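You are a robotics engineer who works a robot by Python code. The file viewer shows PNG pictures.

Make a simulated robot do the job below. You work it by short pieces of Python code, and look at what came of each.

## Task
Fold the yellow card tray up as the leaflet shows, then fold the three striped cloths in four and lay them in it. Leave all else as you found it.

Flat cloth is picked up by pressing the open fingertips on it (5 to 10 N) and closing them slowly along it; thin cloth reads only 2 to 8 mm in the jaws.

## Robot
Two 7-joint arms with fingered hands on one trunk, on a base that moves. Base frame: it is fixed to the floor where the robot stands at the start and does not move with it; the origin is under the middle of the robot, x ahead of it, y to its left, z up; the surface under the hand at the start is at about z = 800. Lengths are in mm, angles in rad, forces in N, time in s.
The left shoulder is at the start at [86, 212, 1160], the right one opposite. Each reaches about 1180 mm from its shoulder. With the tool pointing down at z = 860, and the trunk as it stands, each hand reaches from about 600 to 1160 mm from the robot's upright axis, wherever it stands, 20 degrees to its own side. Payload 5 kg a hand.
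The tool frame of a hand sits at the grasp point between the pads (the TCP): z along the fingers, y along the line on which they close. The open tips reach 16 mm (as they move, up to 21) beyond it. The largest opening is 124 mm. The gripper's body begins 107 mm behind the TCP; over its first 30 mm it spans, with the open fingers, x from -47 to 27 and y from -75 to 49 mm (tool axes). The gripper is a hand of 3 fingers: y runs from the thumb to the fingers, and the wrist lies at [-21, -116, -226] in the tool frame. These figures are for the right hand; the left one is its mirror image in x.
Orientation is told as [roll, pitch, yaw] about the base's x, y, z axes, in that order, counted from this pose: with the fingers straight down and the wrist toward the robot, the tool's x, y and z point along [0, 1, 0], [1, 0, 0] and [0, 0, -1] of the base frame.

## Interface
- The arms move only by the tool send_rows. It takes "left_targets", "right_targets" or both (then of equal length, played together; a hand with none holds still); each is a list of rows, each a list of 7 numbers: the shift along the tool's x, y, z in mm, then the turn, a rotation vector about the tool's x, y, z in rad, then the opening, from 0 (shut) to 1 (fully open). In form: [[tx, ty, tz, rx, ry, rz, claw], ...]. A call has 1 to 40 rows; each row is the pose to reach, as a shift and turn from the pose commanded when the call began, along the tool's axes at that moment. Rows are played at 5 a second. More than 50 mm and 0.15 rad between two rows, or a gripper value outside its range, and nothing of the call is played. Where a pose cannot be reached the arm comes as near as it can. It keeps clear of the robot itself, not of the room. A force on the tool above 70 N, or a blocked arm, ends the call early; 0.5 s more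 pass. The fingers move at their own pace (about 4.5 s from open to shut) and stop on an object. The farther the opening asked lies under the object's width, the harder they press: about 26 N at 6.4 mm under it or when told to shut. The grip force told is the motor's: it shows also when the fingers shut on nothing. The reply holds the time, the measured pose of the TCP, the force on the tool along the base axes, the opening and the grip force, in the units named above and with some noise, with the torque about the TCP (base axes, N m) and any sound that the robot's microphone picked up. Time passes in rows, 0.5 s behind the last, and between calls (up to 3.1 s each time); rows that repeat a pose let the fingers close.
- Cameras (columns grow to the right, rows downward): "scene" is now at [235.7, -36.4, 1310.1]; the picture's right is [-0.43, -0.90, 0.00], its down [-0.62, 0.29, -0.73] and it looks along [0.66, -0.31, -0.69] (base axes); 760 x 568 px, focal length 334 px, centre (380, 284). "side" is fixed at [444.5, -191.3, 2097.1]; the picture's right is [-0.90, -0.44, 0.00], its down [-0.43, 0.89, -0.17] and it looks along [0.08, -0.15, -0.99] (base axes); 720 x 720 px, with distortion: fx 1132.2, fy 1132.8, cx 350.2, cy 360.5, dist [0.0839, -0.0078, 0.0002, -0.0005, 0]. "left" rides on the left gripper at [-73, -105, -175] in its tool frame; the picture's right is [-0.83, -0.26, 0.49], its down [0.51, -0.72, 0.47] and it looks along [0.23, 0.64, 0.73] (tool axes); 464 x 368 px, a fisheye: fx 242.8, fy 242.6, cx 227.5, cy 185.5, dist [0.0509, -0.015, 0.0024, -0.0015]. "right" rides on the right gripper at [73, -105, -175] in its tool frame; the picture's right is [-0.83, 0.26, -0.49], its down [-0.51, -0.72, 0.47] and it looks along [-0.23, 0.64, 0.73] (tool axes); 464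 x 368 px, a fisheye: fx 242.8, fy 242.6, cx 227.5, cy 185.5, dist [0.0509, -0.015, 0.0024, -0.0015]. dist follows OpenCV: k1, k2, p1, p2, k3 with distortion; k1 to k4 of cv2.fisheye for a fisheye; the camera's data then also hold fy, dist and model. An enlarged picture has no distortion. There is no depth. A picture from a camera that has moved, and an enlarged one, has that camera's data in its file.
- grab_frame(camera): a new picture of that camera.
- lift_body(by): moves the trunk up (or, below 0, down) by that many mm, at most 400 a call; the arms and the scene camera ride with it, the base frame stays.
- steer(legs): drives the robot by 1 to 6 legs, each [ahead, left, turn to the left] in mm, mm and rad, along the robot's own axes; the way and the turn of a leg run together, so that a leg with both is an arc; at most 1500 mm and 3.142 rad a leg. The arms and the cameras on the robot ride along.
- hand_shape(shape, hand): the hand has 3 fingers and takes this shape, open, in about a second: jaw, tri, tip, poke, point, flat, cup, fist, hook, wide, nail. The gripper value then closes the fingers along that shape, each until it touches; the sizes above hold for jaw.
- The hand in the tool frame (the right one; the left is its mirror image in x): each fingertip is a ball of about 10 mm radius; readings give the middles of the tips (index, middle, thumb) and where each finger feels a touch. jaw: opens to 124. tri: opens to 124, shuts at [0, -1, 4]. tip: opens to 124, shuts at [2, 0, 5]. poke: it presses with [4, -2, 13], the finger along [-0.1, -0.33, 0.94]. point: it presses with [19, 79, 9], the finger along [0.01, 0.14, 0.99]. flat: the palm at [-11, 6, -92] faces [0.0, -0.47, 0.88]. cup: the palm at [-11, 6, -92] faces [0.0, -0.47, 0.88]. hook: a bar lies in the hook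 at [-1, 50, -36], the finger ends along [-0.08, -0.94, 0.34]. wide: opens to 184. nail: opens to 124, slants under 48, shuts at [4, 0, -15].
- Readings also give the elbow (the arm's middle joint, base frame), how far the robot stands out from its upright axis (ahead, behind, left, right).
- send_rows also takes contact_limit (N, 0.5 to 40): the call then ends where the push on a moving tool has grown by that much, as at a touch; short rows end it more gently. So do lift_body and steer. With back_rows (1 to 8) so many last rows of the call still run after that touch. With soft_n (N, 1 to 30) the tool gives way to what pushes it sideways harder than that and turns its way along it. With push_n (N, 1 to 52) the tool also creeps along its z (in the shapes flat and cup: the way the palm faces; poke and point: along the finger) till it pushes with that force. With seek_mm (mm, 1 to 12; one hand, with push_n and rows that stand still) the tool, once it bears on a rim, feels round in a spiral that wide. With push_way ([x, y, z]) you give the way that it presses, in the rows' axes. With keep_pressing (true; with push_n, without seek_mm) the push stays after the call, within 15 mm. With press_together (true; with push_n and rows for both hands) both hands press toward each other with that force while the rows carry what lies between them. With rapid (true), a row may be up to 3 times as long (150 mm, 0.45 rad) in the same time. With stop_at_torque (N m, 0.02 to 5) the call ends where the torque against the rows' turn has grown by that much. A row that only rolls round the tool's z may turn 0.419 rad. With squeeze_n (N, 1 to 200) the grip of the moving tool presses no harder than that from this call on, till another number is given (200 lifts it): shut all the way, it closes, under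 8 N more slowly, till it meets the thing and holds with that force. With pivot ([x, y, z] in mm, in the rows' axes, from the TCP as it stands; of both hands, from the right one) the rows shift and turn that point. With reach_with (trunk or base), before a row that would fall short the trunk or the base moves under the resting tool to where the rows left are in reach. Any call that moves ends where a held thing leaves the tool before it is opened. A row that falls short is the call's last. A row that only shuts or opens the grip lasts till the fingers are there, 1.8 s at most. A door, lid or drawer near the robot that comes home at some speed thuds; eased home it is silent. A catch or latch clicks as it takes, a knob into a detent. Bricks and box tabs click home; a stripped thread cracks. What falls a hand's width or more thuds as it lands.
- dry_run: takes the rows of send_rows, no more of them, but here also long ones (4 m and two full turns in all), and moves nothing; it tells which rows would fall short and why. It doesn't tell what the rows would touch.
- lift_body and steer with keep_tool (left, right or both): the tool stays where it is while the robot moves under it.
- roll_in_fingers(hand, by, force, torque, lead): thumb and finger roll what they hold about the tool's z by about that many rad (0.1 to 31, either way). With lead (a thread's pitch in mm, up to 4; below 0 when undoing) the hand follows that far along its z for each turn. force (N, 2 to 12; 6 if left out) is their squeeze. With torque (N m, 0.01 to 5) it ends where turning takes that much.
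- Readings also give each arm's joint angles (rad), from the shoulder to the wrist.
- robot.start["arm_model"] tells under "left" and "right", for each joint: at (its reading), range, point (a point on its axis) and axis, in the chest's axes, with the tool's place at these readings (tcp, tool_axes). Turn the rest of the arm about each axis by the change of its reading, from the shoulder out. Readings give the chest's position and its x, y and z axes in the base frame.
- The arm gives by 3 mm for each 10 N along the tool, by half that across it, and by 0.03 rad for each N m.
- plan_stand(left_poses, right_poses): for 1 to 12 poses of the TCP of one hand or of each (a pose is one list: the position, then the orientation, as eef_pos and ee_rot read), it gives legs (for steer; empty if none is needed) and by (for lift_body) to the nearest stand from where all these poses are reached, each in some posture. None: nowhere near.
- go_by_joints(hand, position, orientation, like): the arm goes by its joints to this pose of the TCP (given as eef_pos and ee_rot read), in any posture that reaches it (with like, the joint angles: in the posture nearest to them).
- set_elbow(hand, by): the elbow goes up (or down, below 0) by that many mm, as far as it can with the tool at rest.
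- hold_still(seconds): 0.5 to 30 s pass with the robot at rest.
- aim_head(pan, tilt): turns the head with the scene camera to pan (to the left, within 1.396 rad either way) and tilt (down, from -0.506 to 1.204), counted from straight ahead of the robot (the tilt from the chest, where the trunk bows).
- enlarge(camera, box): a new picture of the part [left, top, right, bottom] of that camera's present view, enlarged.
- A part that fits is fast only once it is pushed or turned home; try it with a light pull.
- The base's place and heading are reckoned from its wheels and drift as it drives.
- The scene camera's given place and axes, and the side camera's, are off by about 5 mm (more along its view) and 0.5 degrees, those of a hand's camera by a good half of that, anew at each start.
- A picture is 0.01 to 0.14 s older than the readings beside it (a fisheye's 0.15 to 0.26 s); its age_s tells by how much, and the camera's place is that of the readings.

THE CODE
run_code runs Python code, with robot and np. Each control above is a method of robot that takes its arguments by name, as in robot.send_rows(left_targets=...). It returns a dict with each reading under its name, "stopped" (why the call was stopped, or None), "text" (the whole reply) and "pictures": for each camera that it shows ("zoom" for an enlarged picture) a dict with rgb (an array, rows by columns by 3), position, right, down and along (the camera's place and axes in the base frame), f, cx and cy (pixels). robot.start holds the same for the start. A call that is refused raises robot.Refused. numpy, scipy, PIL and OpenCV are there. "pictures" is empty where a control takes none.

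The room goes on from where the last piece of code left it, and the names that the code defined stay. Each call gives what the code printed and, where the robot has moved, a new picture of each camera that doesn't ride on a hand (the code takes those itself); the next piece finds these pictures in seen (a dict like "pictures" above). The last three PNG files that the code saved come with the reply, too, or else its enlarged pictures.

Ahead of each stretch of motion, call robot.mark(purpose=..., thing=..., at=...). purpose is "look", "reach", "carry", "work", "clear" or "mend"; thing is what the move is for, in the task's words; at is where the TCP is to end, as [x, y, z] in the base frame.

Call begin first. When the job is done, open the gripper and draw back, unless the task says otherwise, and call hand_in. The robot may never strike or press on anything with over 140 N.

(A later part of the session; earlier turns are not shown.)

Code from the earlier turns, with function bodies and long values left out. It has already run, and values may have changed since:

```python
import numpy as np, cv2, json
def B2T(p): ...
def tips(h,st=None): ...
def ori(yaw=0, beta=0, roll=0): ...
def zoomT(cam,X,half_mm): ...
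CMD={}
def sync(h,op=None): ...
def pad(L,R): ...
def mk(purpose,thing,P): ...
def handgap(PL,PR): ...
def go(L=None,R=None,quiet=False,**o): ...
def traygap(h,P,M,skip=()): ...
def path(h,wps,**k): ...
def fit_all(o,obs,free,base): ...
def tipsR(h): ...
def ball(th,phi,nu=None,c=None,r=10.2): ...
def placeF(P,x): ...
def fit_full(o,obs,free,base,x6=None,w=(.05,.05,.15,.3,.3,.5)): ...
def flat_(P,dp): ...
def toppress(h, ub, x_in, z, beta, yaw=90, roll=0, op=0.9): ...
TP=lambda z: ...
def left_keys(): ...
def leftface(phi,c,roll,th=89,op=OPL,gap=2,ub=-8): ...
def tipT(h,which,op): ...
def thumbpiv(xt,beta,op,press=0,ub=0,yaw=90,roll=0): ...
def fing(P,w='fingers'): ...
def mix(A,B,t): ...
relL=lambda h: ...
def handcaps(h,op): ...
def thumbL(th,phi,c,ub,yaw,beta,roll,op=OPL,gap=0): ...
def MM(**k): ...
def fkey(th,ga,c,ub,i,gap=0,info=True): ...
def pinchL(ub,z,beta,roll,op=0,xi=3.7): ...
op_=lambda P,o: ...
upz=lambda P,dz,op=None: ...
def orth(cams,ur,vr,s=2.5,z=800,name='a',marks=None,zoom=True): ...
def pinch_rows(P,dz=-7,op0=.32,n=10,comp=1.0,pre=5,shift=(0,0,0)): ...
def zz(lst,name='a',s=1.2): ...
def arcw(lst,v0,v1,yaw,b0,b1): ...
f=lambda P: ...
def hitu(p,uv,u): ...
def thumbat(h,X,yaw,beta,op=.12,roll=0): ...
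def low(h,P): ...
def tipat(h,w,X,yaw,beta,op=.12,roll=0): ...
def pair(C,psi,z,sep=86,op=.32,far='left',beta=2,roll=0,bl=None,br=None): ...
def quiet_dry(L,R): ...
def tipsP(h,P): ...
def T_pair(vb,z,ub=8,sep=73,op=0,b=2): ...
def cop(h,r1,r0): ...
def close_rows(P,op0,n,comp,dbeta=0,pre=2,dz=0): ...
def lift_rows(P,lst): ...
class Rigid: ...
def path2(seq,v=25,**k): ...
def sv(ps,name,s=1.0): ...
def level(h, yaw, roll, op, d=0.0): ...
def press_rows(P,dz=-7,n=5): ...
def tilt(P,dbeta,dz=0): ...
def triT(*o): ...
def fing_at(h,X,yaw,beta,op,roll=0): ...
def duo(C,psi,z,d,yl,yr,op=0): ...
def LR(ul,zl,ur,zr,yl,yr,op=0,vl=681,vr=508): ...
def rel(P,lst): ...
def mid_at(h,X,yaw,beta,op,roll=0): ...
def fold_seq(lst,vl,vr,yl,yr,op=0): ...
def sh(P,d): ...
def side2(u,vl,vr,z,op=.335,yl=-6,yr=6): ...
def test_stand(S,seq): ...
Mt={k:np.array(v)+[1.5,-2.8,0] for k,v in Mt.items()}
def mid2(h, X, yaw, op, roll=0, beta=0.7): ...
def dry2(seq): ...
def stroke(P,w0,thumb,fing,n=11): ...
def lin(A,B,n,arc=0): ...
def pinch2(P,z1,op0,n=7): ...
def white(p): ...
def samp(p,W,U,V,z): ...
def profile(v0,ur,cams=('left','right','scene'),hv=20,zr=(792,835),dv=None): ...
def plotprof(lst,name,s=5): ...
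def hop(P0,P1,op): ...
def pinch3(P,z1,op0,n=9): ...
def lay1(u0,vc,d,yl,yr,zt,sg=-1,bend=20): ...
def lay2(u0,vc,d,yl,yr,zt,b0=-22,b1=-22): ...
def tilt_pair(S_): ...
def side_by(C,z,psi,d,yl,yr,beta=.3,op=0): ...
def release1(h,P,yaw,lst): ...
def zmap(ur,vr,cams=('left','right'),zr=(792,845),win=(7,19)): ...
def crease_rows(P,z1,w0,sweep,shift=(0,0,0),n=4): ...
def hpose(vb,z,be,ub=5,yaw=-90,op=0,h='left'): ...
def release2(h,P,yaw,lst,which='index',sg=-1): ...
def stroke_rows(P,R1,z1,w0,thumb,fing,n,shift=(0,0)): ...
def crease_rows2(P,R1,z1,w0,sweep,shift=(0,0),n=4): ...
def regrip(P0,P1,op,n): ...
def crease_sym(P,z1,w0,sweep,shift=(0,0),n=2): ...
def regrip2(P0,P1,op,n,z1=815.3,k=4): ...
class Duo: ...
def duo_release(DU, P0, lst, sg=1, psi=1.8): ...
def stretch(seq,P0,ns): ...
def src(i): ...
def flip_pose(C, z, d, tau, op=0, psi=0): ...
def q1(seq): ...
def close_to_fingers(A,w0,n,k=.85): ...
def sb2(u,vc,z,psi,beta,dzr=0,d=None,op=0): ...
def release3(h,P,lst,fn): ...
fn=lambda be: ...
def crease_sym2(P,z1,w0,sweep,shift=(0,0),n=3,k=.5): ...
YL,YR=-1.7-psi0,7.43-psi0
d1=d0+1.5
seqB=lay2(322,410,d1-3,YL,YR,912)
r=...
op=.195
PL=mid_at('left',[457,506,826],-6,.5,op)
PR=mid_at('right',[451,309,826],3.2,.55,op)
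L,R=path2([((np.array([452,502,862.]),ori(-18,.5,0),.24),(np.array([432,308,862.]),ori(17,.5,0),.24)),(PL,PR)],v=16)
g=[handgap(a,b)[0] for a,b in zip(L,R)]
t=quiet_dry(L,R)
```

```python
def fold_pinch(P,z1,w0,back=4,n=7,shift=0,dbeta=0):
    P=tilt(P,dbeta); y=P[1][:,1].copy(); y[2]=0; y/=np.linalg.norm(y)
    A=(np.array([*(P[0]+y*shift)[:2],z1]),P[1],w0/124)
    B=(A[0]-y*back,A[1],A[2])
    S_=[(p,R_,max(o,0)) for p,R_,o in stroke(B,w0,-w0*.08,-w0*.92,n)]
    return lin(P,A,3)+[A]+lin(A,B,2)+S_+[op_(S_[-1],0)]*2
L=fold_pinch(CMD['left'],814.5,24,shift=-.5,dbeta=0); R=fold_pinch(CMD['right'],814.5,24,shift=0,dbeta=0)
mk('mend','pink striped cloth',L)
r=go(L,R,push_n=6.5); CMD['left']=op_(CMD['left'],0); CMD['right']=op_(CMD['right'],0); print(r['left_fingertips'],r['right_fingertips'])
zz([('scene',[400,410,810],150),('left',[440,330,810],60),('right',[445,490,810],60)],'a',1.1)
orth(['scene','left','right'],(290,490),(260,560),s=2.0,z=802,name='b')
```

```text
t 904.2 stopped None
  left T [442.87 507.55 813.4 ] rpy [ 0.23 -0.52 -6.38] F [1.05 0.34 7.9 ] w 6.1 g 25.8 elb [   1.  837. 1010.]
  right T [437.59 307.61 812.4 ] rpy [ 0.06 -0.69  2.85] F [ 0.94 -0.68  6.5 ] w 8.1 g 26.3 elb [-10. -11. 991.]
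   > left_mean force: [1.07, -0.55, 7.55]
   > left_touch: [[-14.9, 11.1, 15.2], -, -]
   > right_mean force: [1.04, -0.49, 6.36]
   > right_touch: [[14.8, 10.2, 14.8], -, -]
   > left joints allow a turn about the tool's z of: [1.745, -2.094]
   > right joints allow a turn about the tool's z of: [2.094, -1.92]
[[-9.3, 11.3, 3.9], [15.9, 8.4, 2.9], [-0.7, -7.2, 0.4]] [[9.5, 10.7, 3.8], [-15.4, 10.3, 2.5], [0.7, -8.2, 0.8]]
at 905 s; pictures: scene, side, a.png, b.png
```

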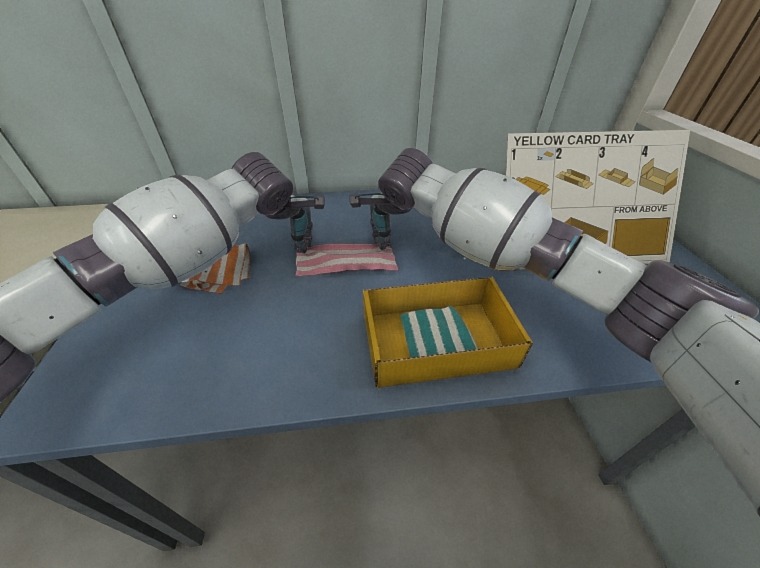

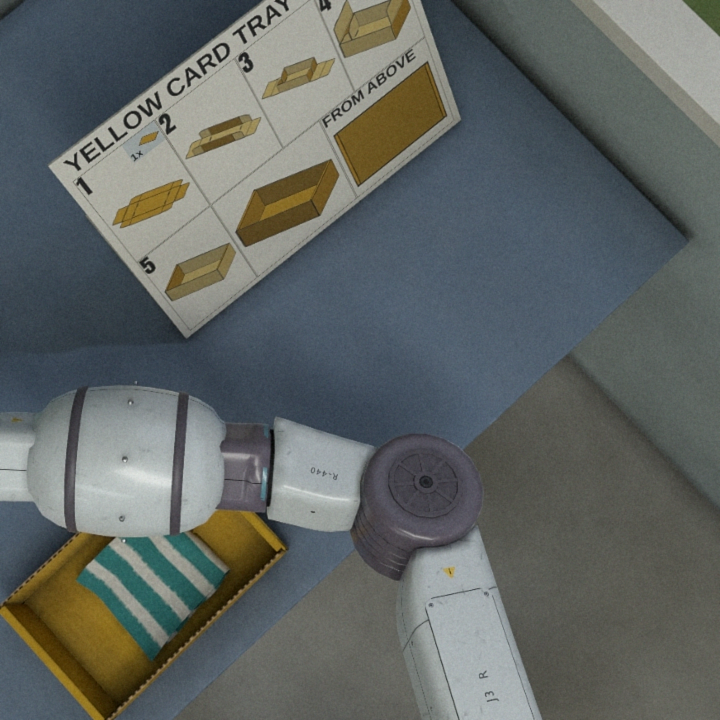

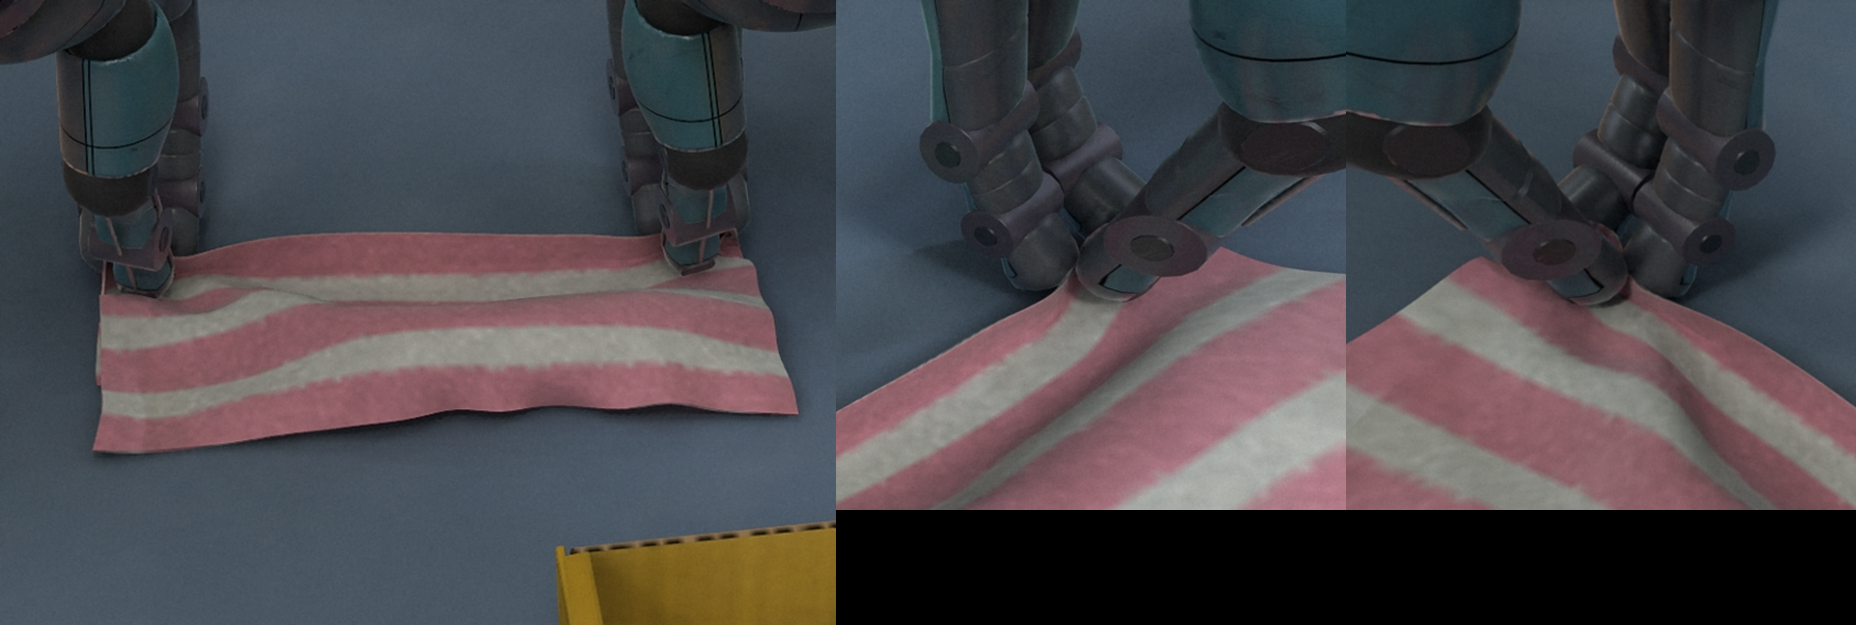

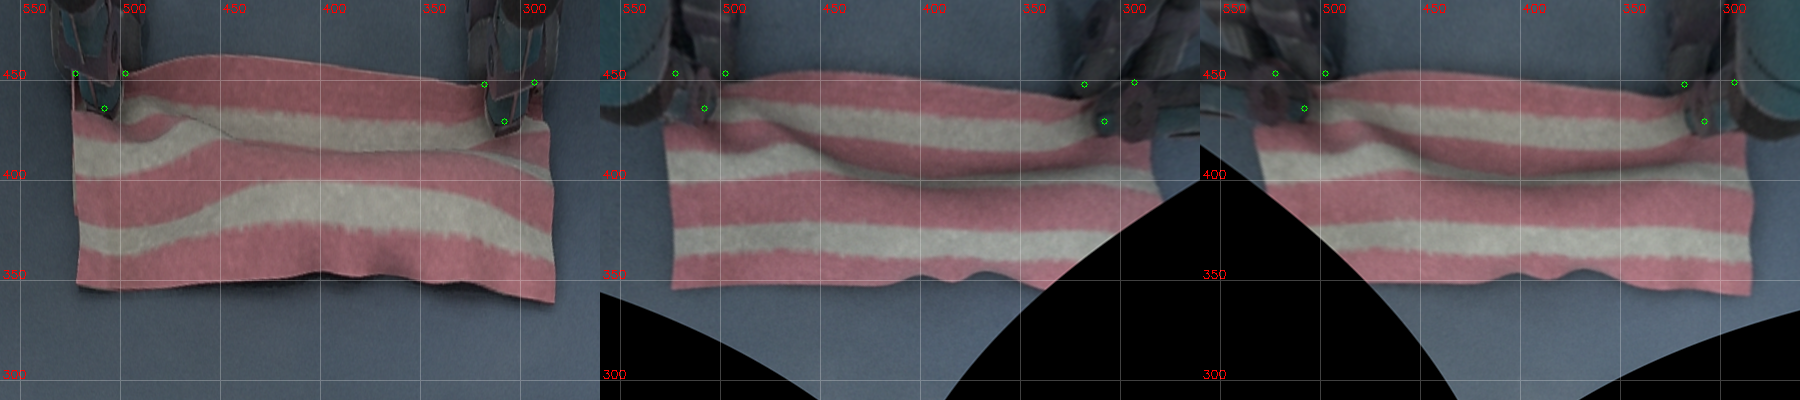

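```python
L=[upz(CMD['left'],z) for z in (6,13,22,32,46)]; R=[upz(CMD['right'],z) for z in (6,13,22,32,46)]
pl,pr=CMD['left'][0],CMD['right'][0]; d0=np.linalg.norm((pl-pr)[:2]); psi0=-np.degrees(np.arctan2(pl[0]-pr[0],pl[1]-pr[1])); print(d0,psi0)
YL,YR=-6.35-psi0,2.9-psi0; d1=d0
seqA=[side_by((448,408),905,-1,d1,YL,YR,4),side_by((478,409),948,0,d1,YL,YR,14),side_by((495,410),948,0,d1,YL,YR,22)]
def lay3(u0,vc,d,yl,yr,zt,b=22):
    l=zt-800
    return [side_by((u0-k*l,vc),z,0,d,yl,yr,b) for k,z in [(.13,zt-5),(.48,800+l*.62),(.83,836),(1.08,824)]]
print(q1(seqA+lay3(495,410,d1,YL,YR,912)))
L2=path('left',[s[0] for s in seqA],v=17,start=L[-1]); R2=path('right',[s[1] for s in seqA],n=len(L2),start=R[-1]); L+=L2; R+=R2
t=quiet_dry(L,R); print(t,len(L),len(R),min(handgap(a,b)[0] for a,b in zip(L,R)))
if t.startswith('every'):
    mk('mend','pink striped cloth',L)
    r=go(L,R); 
    if not r['stopped']: sync('left',0); sync('right',0)
    zz([('scene',[495,410,880],165),('left',[495,400,880],130),('right',[495,420,880],130)],'a',1.0)
    zz([('scene',[495,510,885],95),('scene',[495,305,885],95)],'b',1.0)
```

```text
200.01699927756144 -1.5122143077493824
every row is in reach
every row is in reach 14 14 15.3
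t 908.4 stopped None
  left T [494.73 510.89 942.5 ] rpy [  1.89 -21.54  -5.  ] F [-0.33 -1.01 -0.1 ] w 1.2 g 26.0 elb [   1.  855. 1039.]
  right T [494.75 311.25 942.  ] rpy [ -1.6  -21.66   4.8 ] F [-0.96  0.46 -1.3 ] w 3.2 g 25.7 elb [  -6.  -22. 1020.]
   > left joints allow a turn about the tool's z of: [2.443, -2.618]
   > right joints allow a turn about the tool's z of: [2.793, -2.443]
at 913 s; pictures: scene, side, a.png, b.png
```

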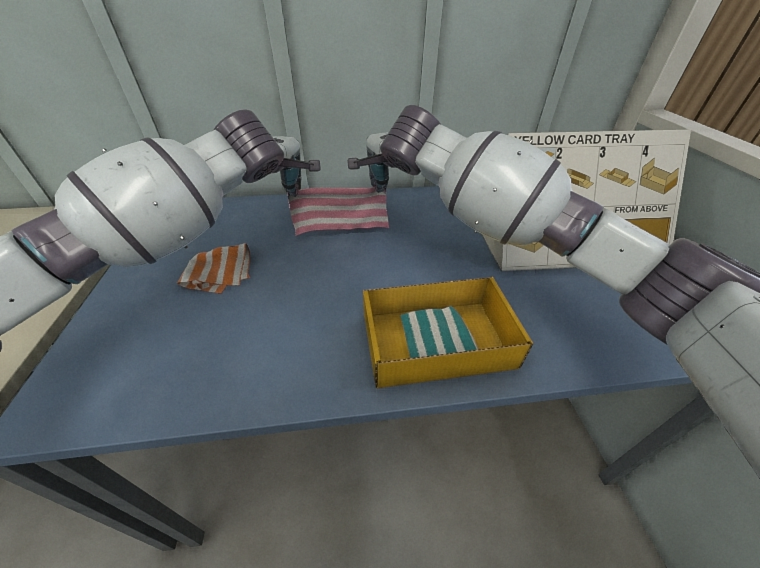

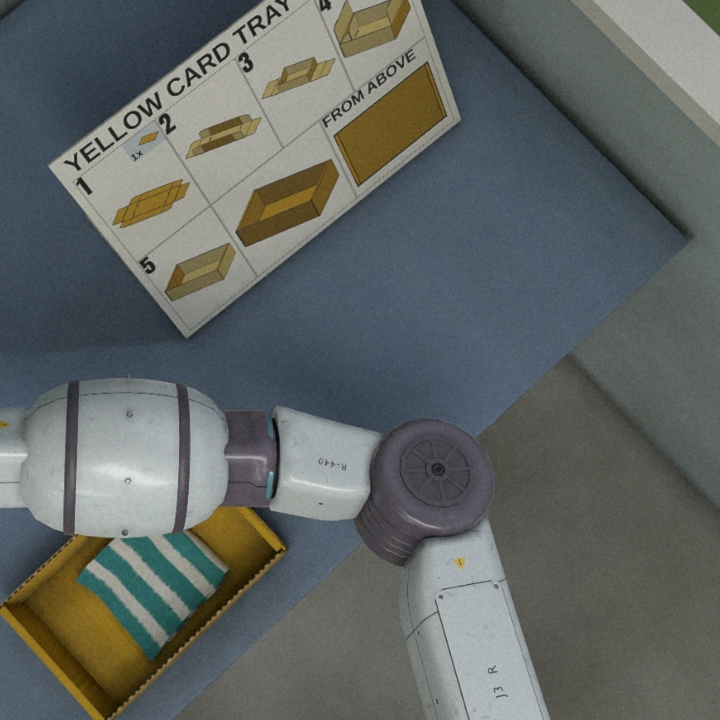

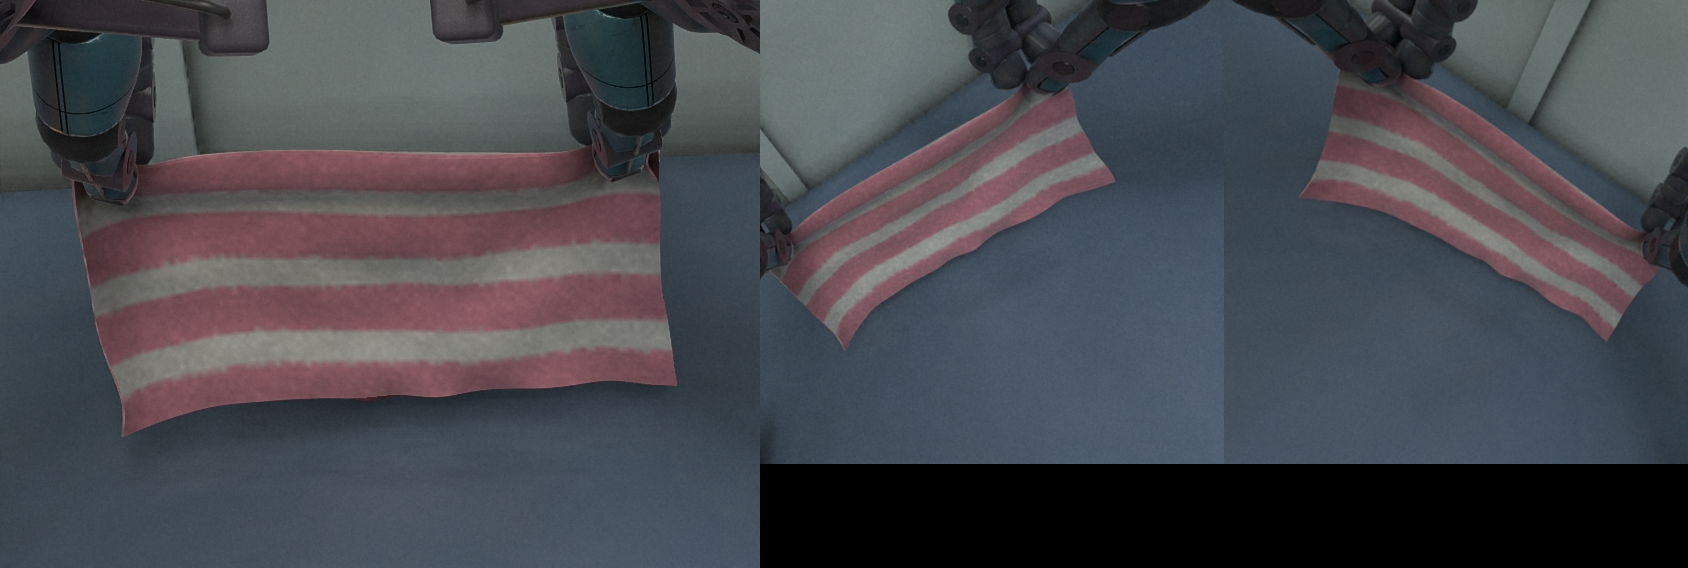

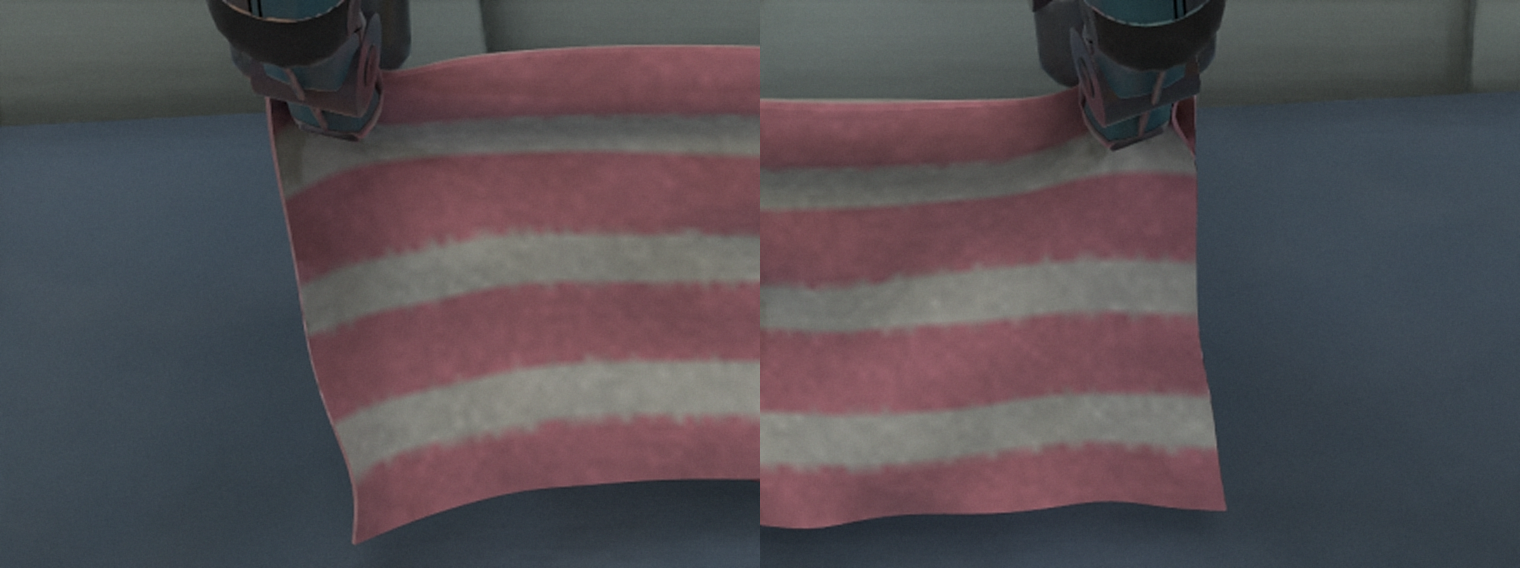

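```python
ps=zoomT('scene',[495,410,880],165); pl_=zoomT('left',[495,400,880],130); pr_=zoomT('right',[495,420,880],130)
pts={'Lcorner':((123,436),(846-760,350),(1299-1224,198)),'L w1 low':((123,397),(834-760,334),(1311-1224,180)),'L w1 up':((112,368),(824-760,322),(1320-1224,160)),'L w2 low':((95,317),(806-760,305),(1330-1224,131)),'L w2 up':((91,291),(799-760,296),(1333-1224,117)),
'Rcorner':((677,385),(1115-760,181),(1607-1224,341)),'R w1 low':((672,349),(1102-760,164),(1618-1224,321)),'R w1 up':((668,320),(1094-760,152),(1625-1224,311))}
for k,(a,b,c) in pts.items(): print(k,triT((ps,np.array(a)),(pl_,np.array(b)),(pr_,np.array(c))))
zz([('side',[495,400,880],150)],'c',1.1)
```

```text
Lcorner (array([462.9, 522.3, 833.9]), [0.2, 0.4, 0.3])
L w1 low (array([468. , 520.9, 850. ]), [1.1, 1.6, 0.7])
L w1 up (array([474.9, 523.7, 860.3]), [0.8, 0.3, 0.5])
L w2 low (array([482. , 527.1, 879.9]), [0.1, 0.1, 0.1])
L w2 up (array([482.6, 526.5, 891.7]), [0.2, 0.5, 0.3])
Rcorner (array([482.8, 284.7, 827.8]), [0.8, 1.4, 1.0])
R w1 low (array([491.6, 285.6, 841.9]), [0.5, 2.9, 3.3])
R w1 up (array([493.7, 287.4, 855. ]), [0.3, 2.9, 3.1])
at 917 s; pictures: c.png
```

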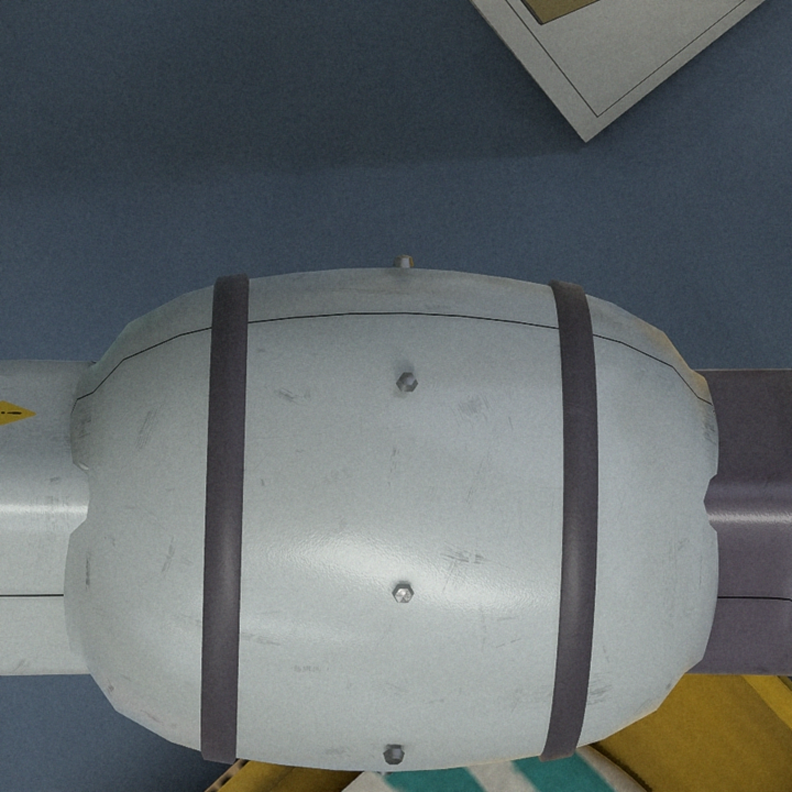

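```python
seqB=[side_by((u,410),z,0,d1-2,YL,YR,22) for u,z in [(488,918),(468,909),(430,904),(395,885),(365,853),(345,831),(333,824)]]
L,R=path2(seqB,v=14); t=quiet_dry(L,R); print(len(L),t,tipsP('left',L[-1]),traygap('right',R[-1],Mt))
if t.startswith('every'):
    mk('mend','pink striped cloth',L)
    r=go(L,R)
    zz([('scene',[390,410,810],165),('left',[395,410,810],140),('right',[395,410,810],140)],'a',1.0)
    orth(['scene','left','right'],(290,490),(260,560),s=2.0,z=802,name='b')
```

```text
18 every row is in reach [array([343.1, 499.5, 823.6]), array([345. , 523.6, 824.3]), array([324. , 509.9, 817.1])] (23.7, 'thumb0', 'far')
t 920.7 stopped None
  left T [334.06 508.48 823.  ] rpy [  1.89 -22.12  -5.  ] F [-0.22 -0.75  0.1 ] w 1.2 g 25.8 elb [-79. 921. 964.]
  right T [333.63 310.17 824.2 ] rpy [ -1.6  -22.12   4.85] F [-1.06  0.2  -0.8 ] w 3.2 g 25.8 elb [-95. -92. 946.]
   > left joints allow a turn about the tool's z of: [4.189, -1.222]
   > right joints allow a turn about the tool's z of: [1.222, -4.189]
at 921 s; pictures: scene, side, a.png, b.png
```

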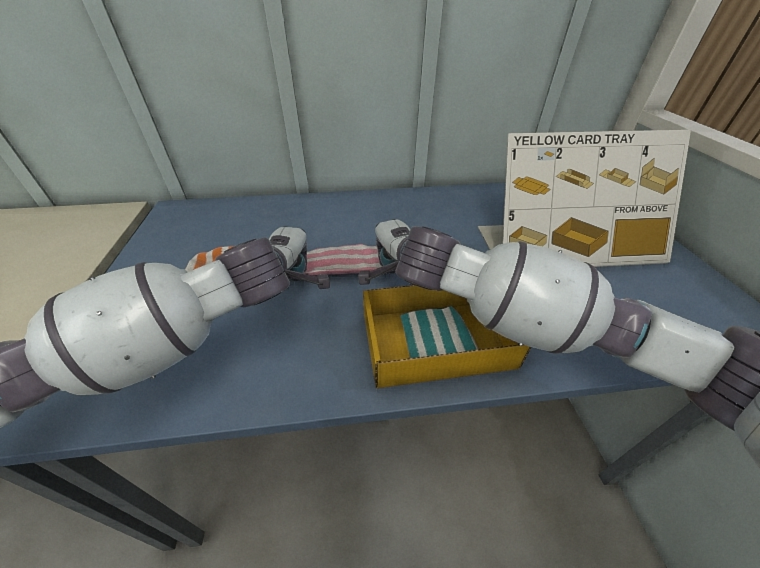

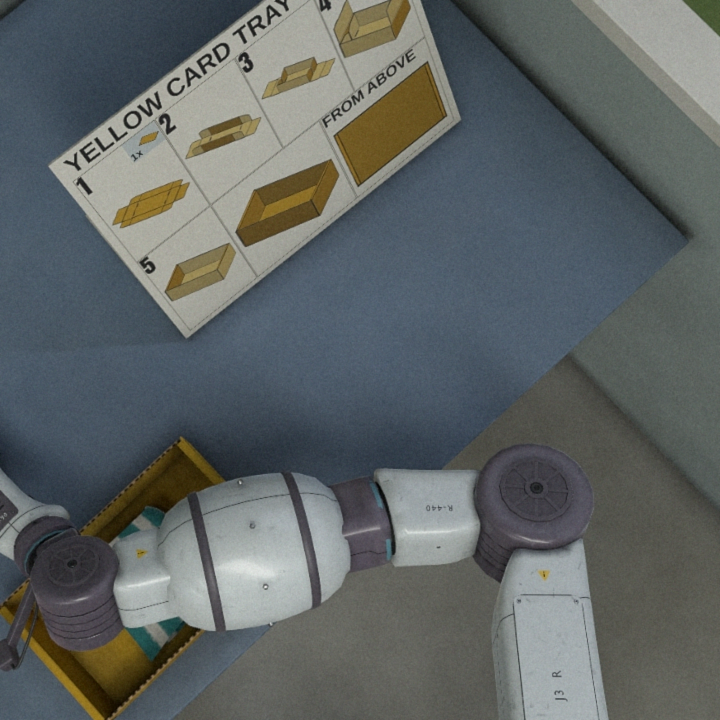

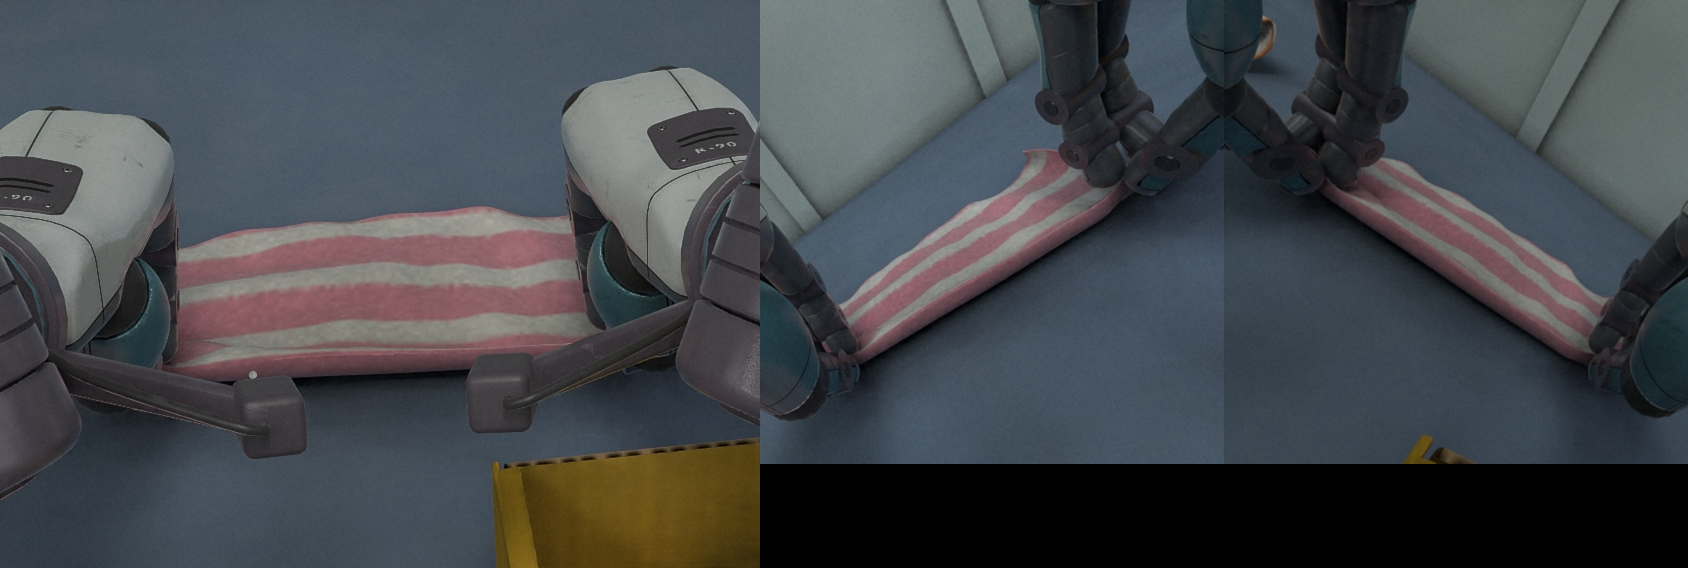

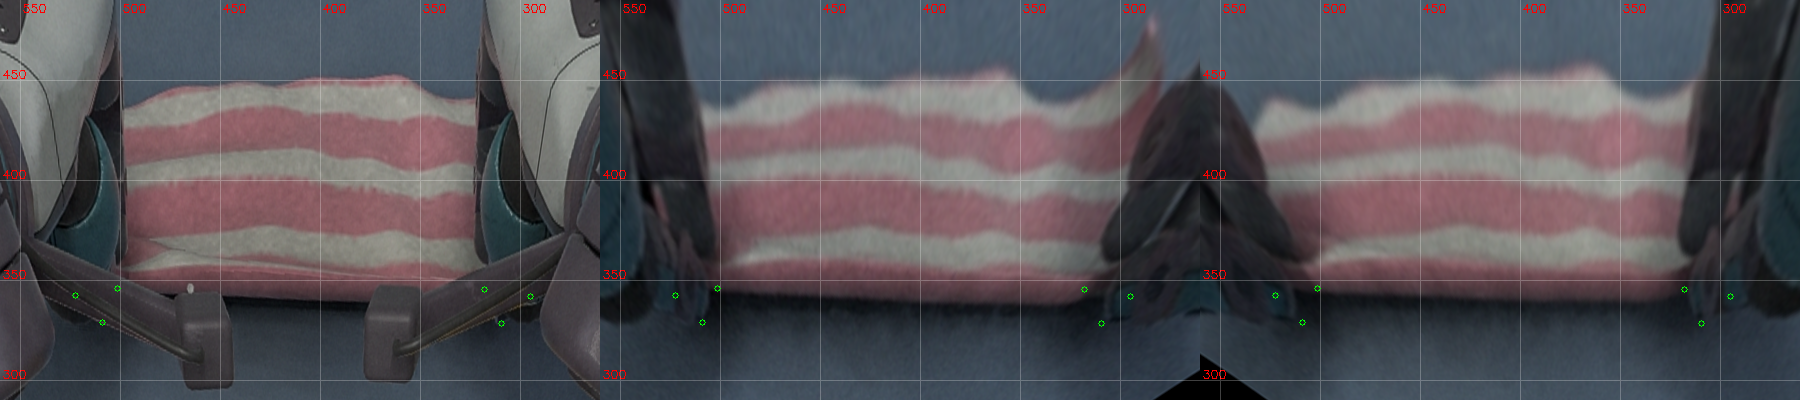

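```python
lst=[(0,0,.09,20),(0,0,.16,16),(1,0,.22,11),(6,-2,.25,6),(14,-2,.26,2),(20,3,.26,0),(20,18,.26,0),(12,38,.26,0)]
L=release2('left',CMD['left'],YL,lst); R=release2('right',CMD['right'],YR,lst)
for b in R: print([t.round() for t in tipsP('right',b)],traygap('right',b,Mt))
L+=path('left',[(np.array([400,478,885.]),ori(-38,.4,-.5),.26)],v=22,start=L[-1]); R+=path('right',[(np.array([352,322,890.]),ori(42,.4,-.5),.26)],v=22,start=R[-1])
L,R=pad(L,R); g=[handgap(a,b)[0] for a,b in zip(L,R)]; t=quiet_dry(L,R); tg=min(traygap('right',b,Mt)[0] for b in R); print(len(L),np.round(g),t,tg)
if min(g)>4 and tg>6 and t.startswith('every'):
    mk('clear','pink striped cloth',L)
    r=go(L,R)
    zz([('scene',[380,410,810],165),('left',[385,410,810],140),('right',[385,410,810],140)],'a',1.0)
    orth(['scene','left','right'],(290,490),(260,560),s=2.0,z=802,name='b')
```

```text
[array([346., 321., 825.]), array([348., 296., 825.]), array([316., 310., 815.])] (24.9, 'thumb0', 'far')
[array([346., 321., 825.]), array([348., 297., 825.]), array([308., 309., 815.])] (28.6, 'thumb0', 'far')
[array([345., 321., 825.]), array([347., 296., 825.]), array([299., 308., 817.])] (31.7, 'thumb1', 'far')
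[array([340., 320., 823.]), array([342., 296., 823.]), array([290., 308., 818.])] (29.9, 'thumb1', 'far')
[array([332., 320., 823.]), array([334., 296., 823.]), array([280., 307., 822.])] (26.8, 'thumb1', 'far')
[array([326., 319., 828.]), array([328., 295., 828.]), array([274., 306., 829.])] (26.2, 'thumb1', 'far')
[array([326., 319., 843.]), array([328., 295., 843.]), array([274., 306., 844.])] (34.1, 'thumb2', 'far')
[array([334., 320., 863.]), array([336., 296., 863.]), array([282., 307., 864.])] (47.4, 'thumb2', 'far')
16 [24. 23. 21. 20. 19. 19. 19. 18. 24. 39. 59. 80. 93. 82. 75. 71.] every row is in reach 24.9
t 925.1 stopped None
  left T [399.95 477.69 884.8 ] rpy [ -0.69  -0.63 -37.89] F [-0.26  0.11  0.  ] w 31.9 g 0.0 elb [  -3.  861. 1038.]
  right T [352.1  320.89 890.1 ] rpy [-0.69 -0.29 42.1 ] F [-0.54 -0.01 -0.9 ] w 31.0 g 0.1 elb [ -36.  -69. 1022.]
   > left joints allow a turn about the tool's z of: [1.92, -3.142]
   > right joints allow a turn about the tool's z of: [2.967, -2.793]
at 925 s; pictures: scene, side, a.png, b.png
```

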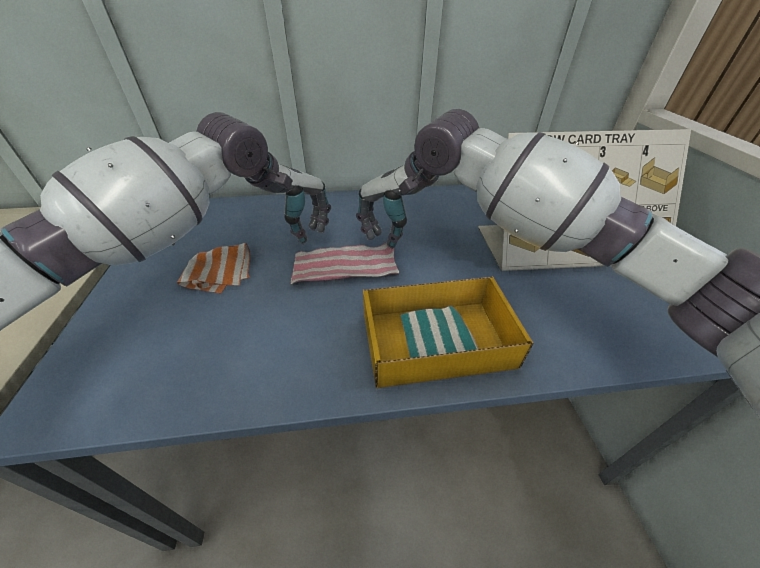

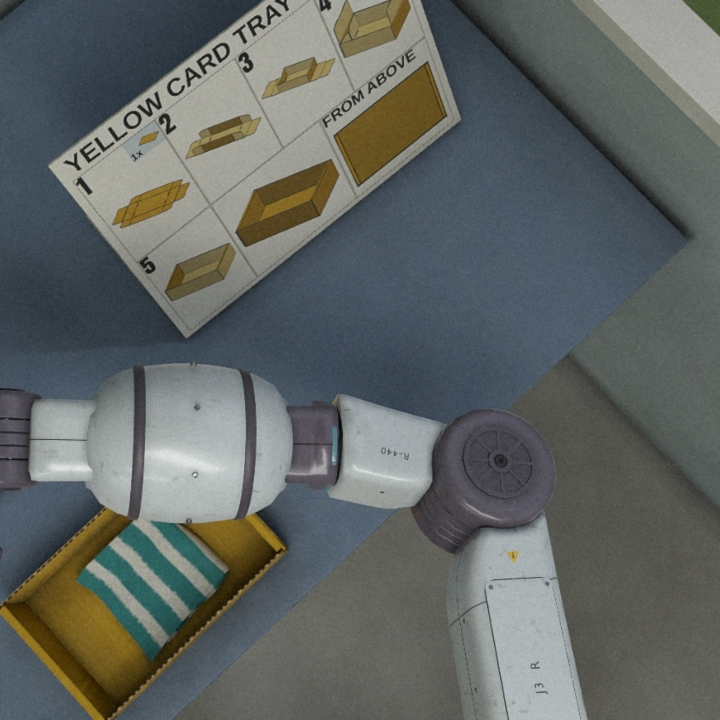

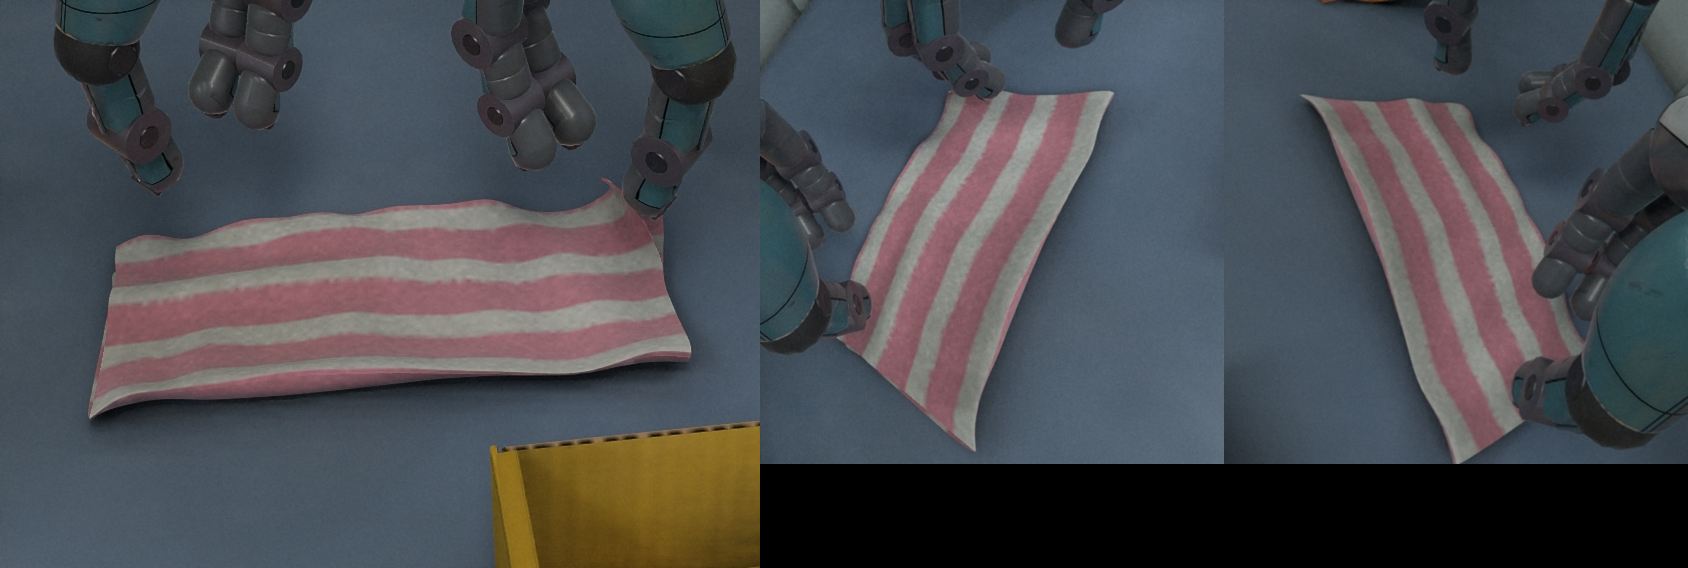

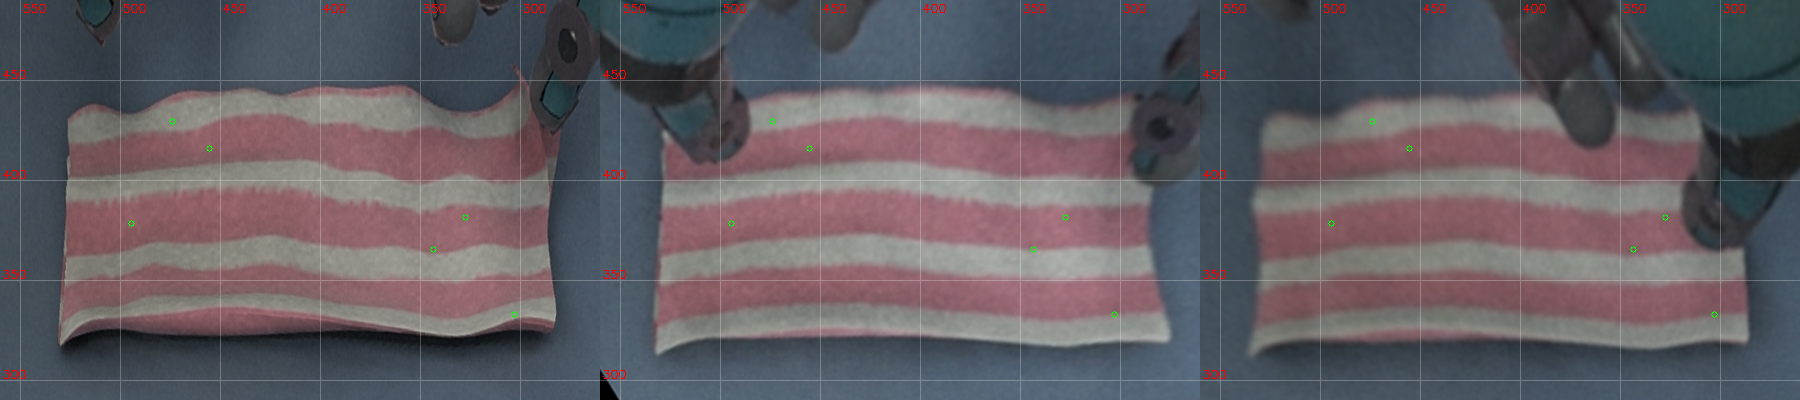

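```python
zz([('scene',[400,520,805],50),('scene',[415,295,805],50)],'a',1.25)
zz([('left',[400,515,805],60),('right',[410,515,805],60),('left',[410,300,805],70)],'b',1.35)
```

```text
at 925 s; pictures: a.png, b.png
```

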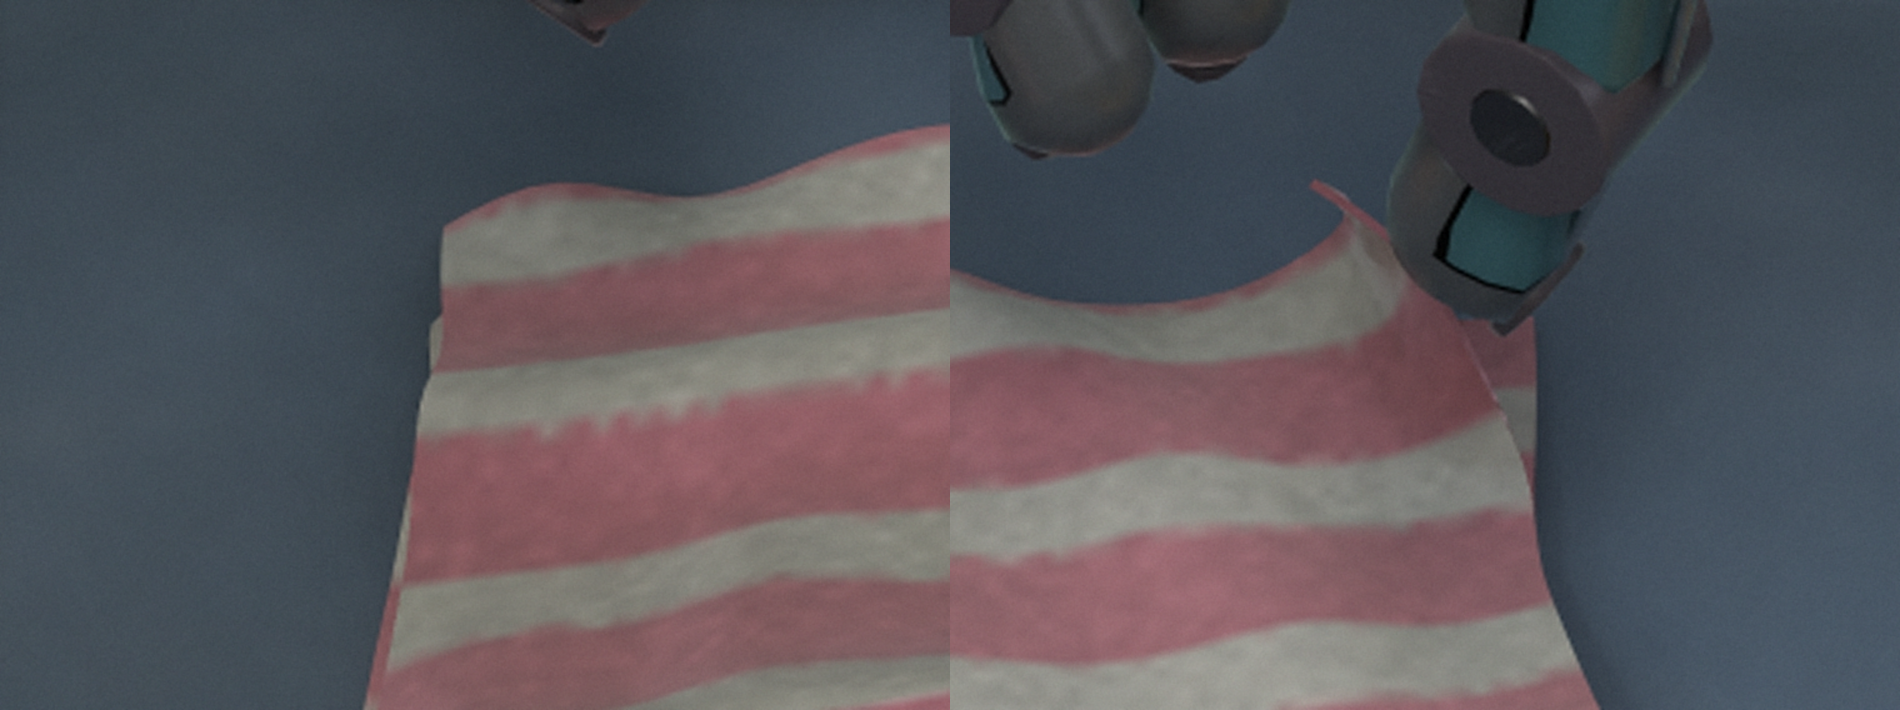

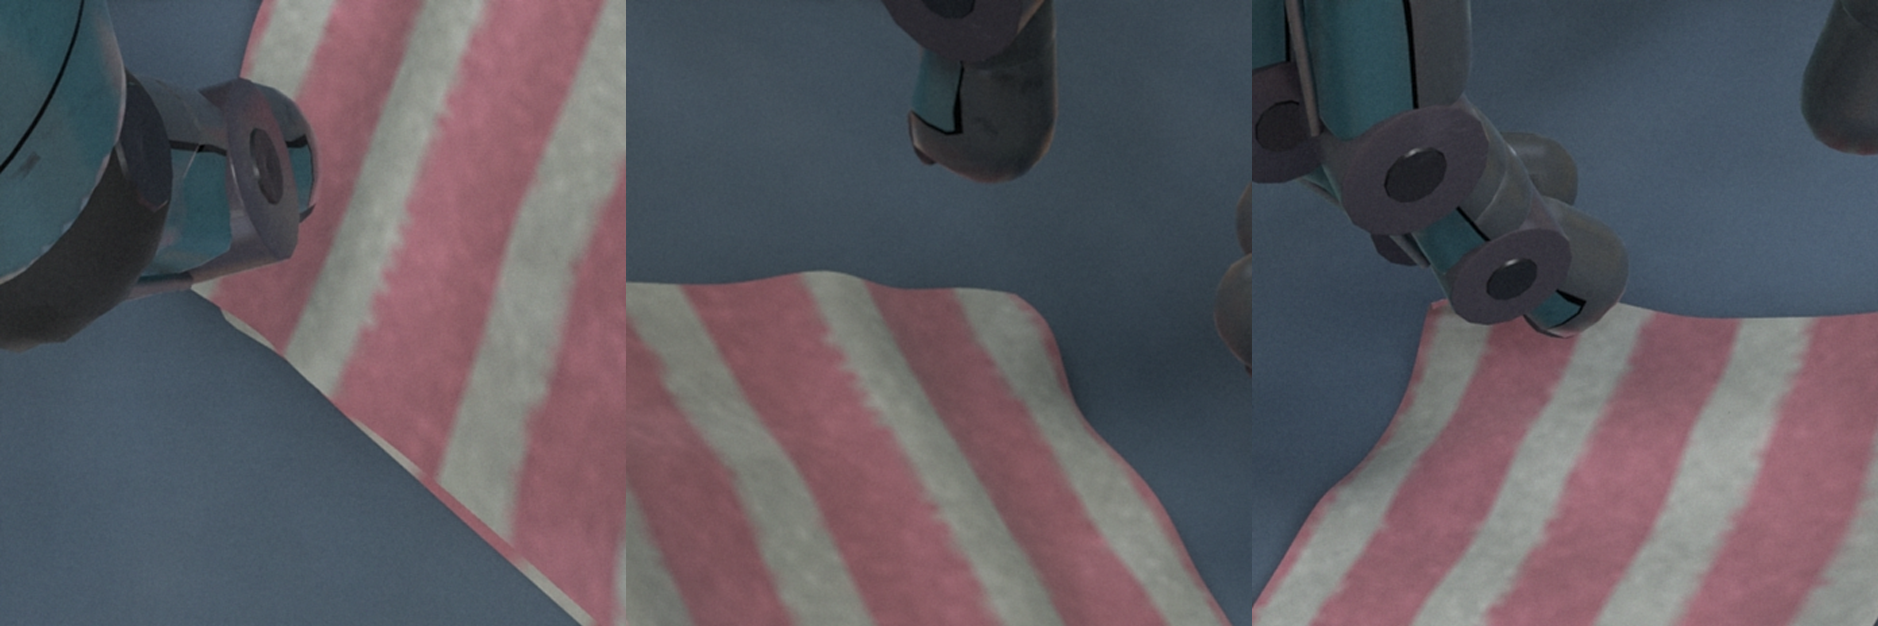

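```python
PL,PR=pair((384.5,406),0,827,sep=73,op=.215,roll=1.8,beta=.6)
print(tipsP('left',PL),tipsP('right',PR),handgap(PL,PR))
seq=[((np.array([420,458,878.]),ori(-60,.6,-1),.25),(np.array([348,333,880.]),ori(60,.6,-1),.25)),
     ((np.array([421,427,860.]),ori(-84,.6,-1.8),.23),(np.array([343,380,860.]),ori(83,.6,-1.8),.23)),
     (PL,PR)]
L,R=path2(seq,v=20); g=[handgap(a,b)[0] for a,b in zip(L,R)]; t=quiet_dry(L,R); print(len(L),np.round(g),t)
if min(g)>6 and t.startswith('every'):
    mk('reach','pink striped cloth',L)
    FREE=go(L,R); sync('left',.215); sync('right',.215)
    print(np.round(B2T(tips('left')),1),np.round(B2T(tips('right')),1))
    orth(['scene','left','right'],(280,480),(260,560),s=2.0,z=802,name='b')
    zz([('scene',[380,406,808],135),('scene',[345,406,808],55)],'a',1.15)
```

```text
[array([409.2, 382.8, 822.6]), array([433.3, 382.6, 821.9]), array([417.9, 430.1, 823.1])] [array([336.5, 429.2, 822.1]), array([360.6, 429.4, 822.8]), array([345.1, 381.9, 823.1])] (np.float64(17.9), 'palm', 'palm')
12 [67. 59. 49. 39. 30. 24. 24. 26. 20. 19. 20. 18.] every row is in reach
t 928.0 stopped None
  left T [418.39 405.75 826.6 ] rpy [ -1.66  -0.4  -89.97] F [-0.22  0.01  0.1 ] w 28.4 g 0.1 elb [  49.  717. 1029.]
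  right T [344.89 404.48 826.4 ] rpy [-2.01 -0.46 90.22] F [-0.67  0.04 -0.6 ] w 27.3 g 0.1 elb [  7.  24. 994.]
   > left joints allow a turn about the tool's z of: [0.524, -1.571]
   > right joints allow a turn about the tool's z of: [1.92, -1.396]
[[411.2 382.9 822.6]
 [434.2 382.6 821.4]
 [418.5 430.8 822.3]] [[336.9 427.2 821.2]
 [360.1 427.3 821.9]
 [345.  380.3 822.3]]
at 928 s; pictures: scene, side, b.png, a.png
```

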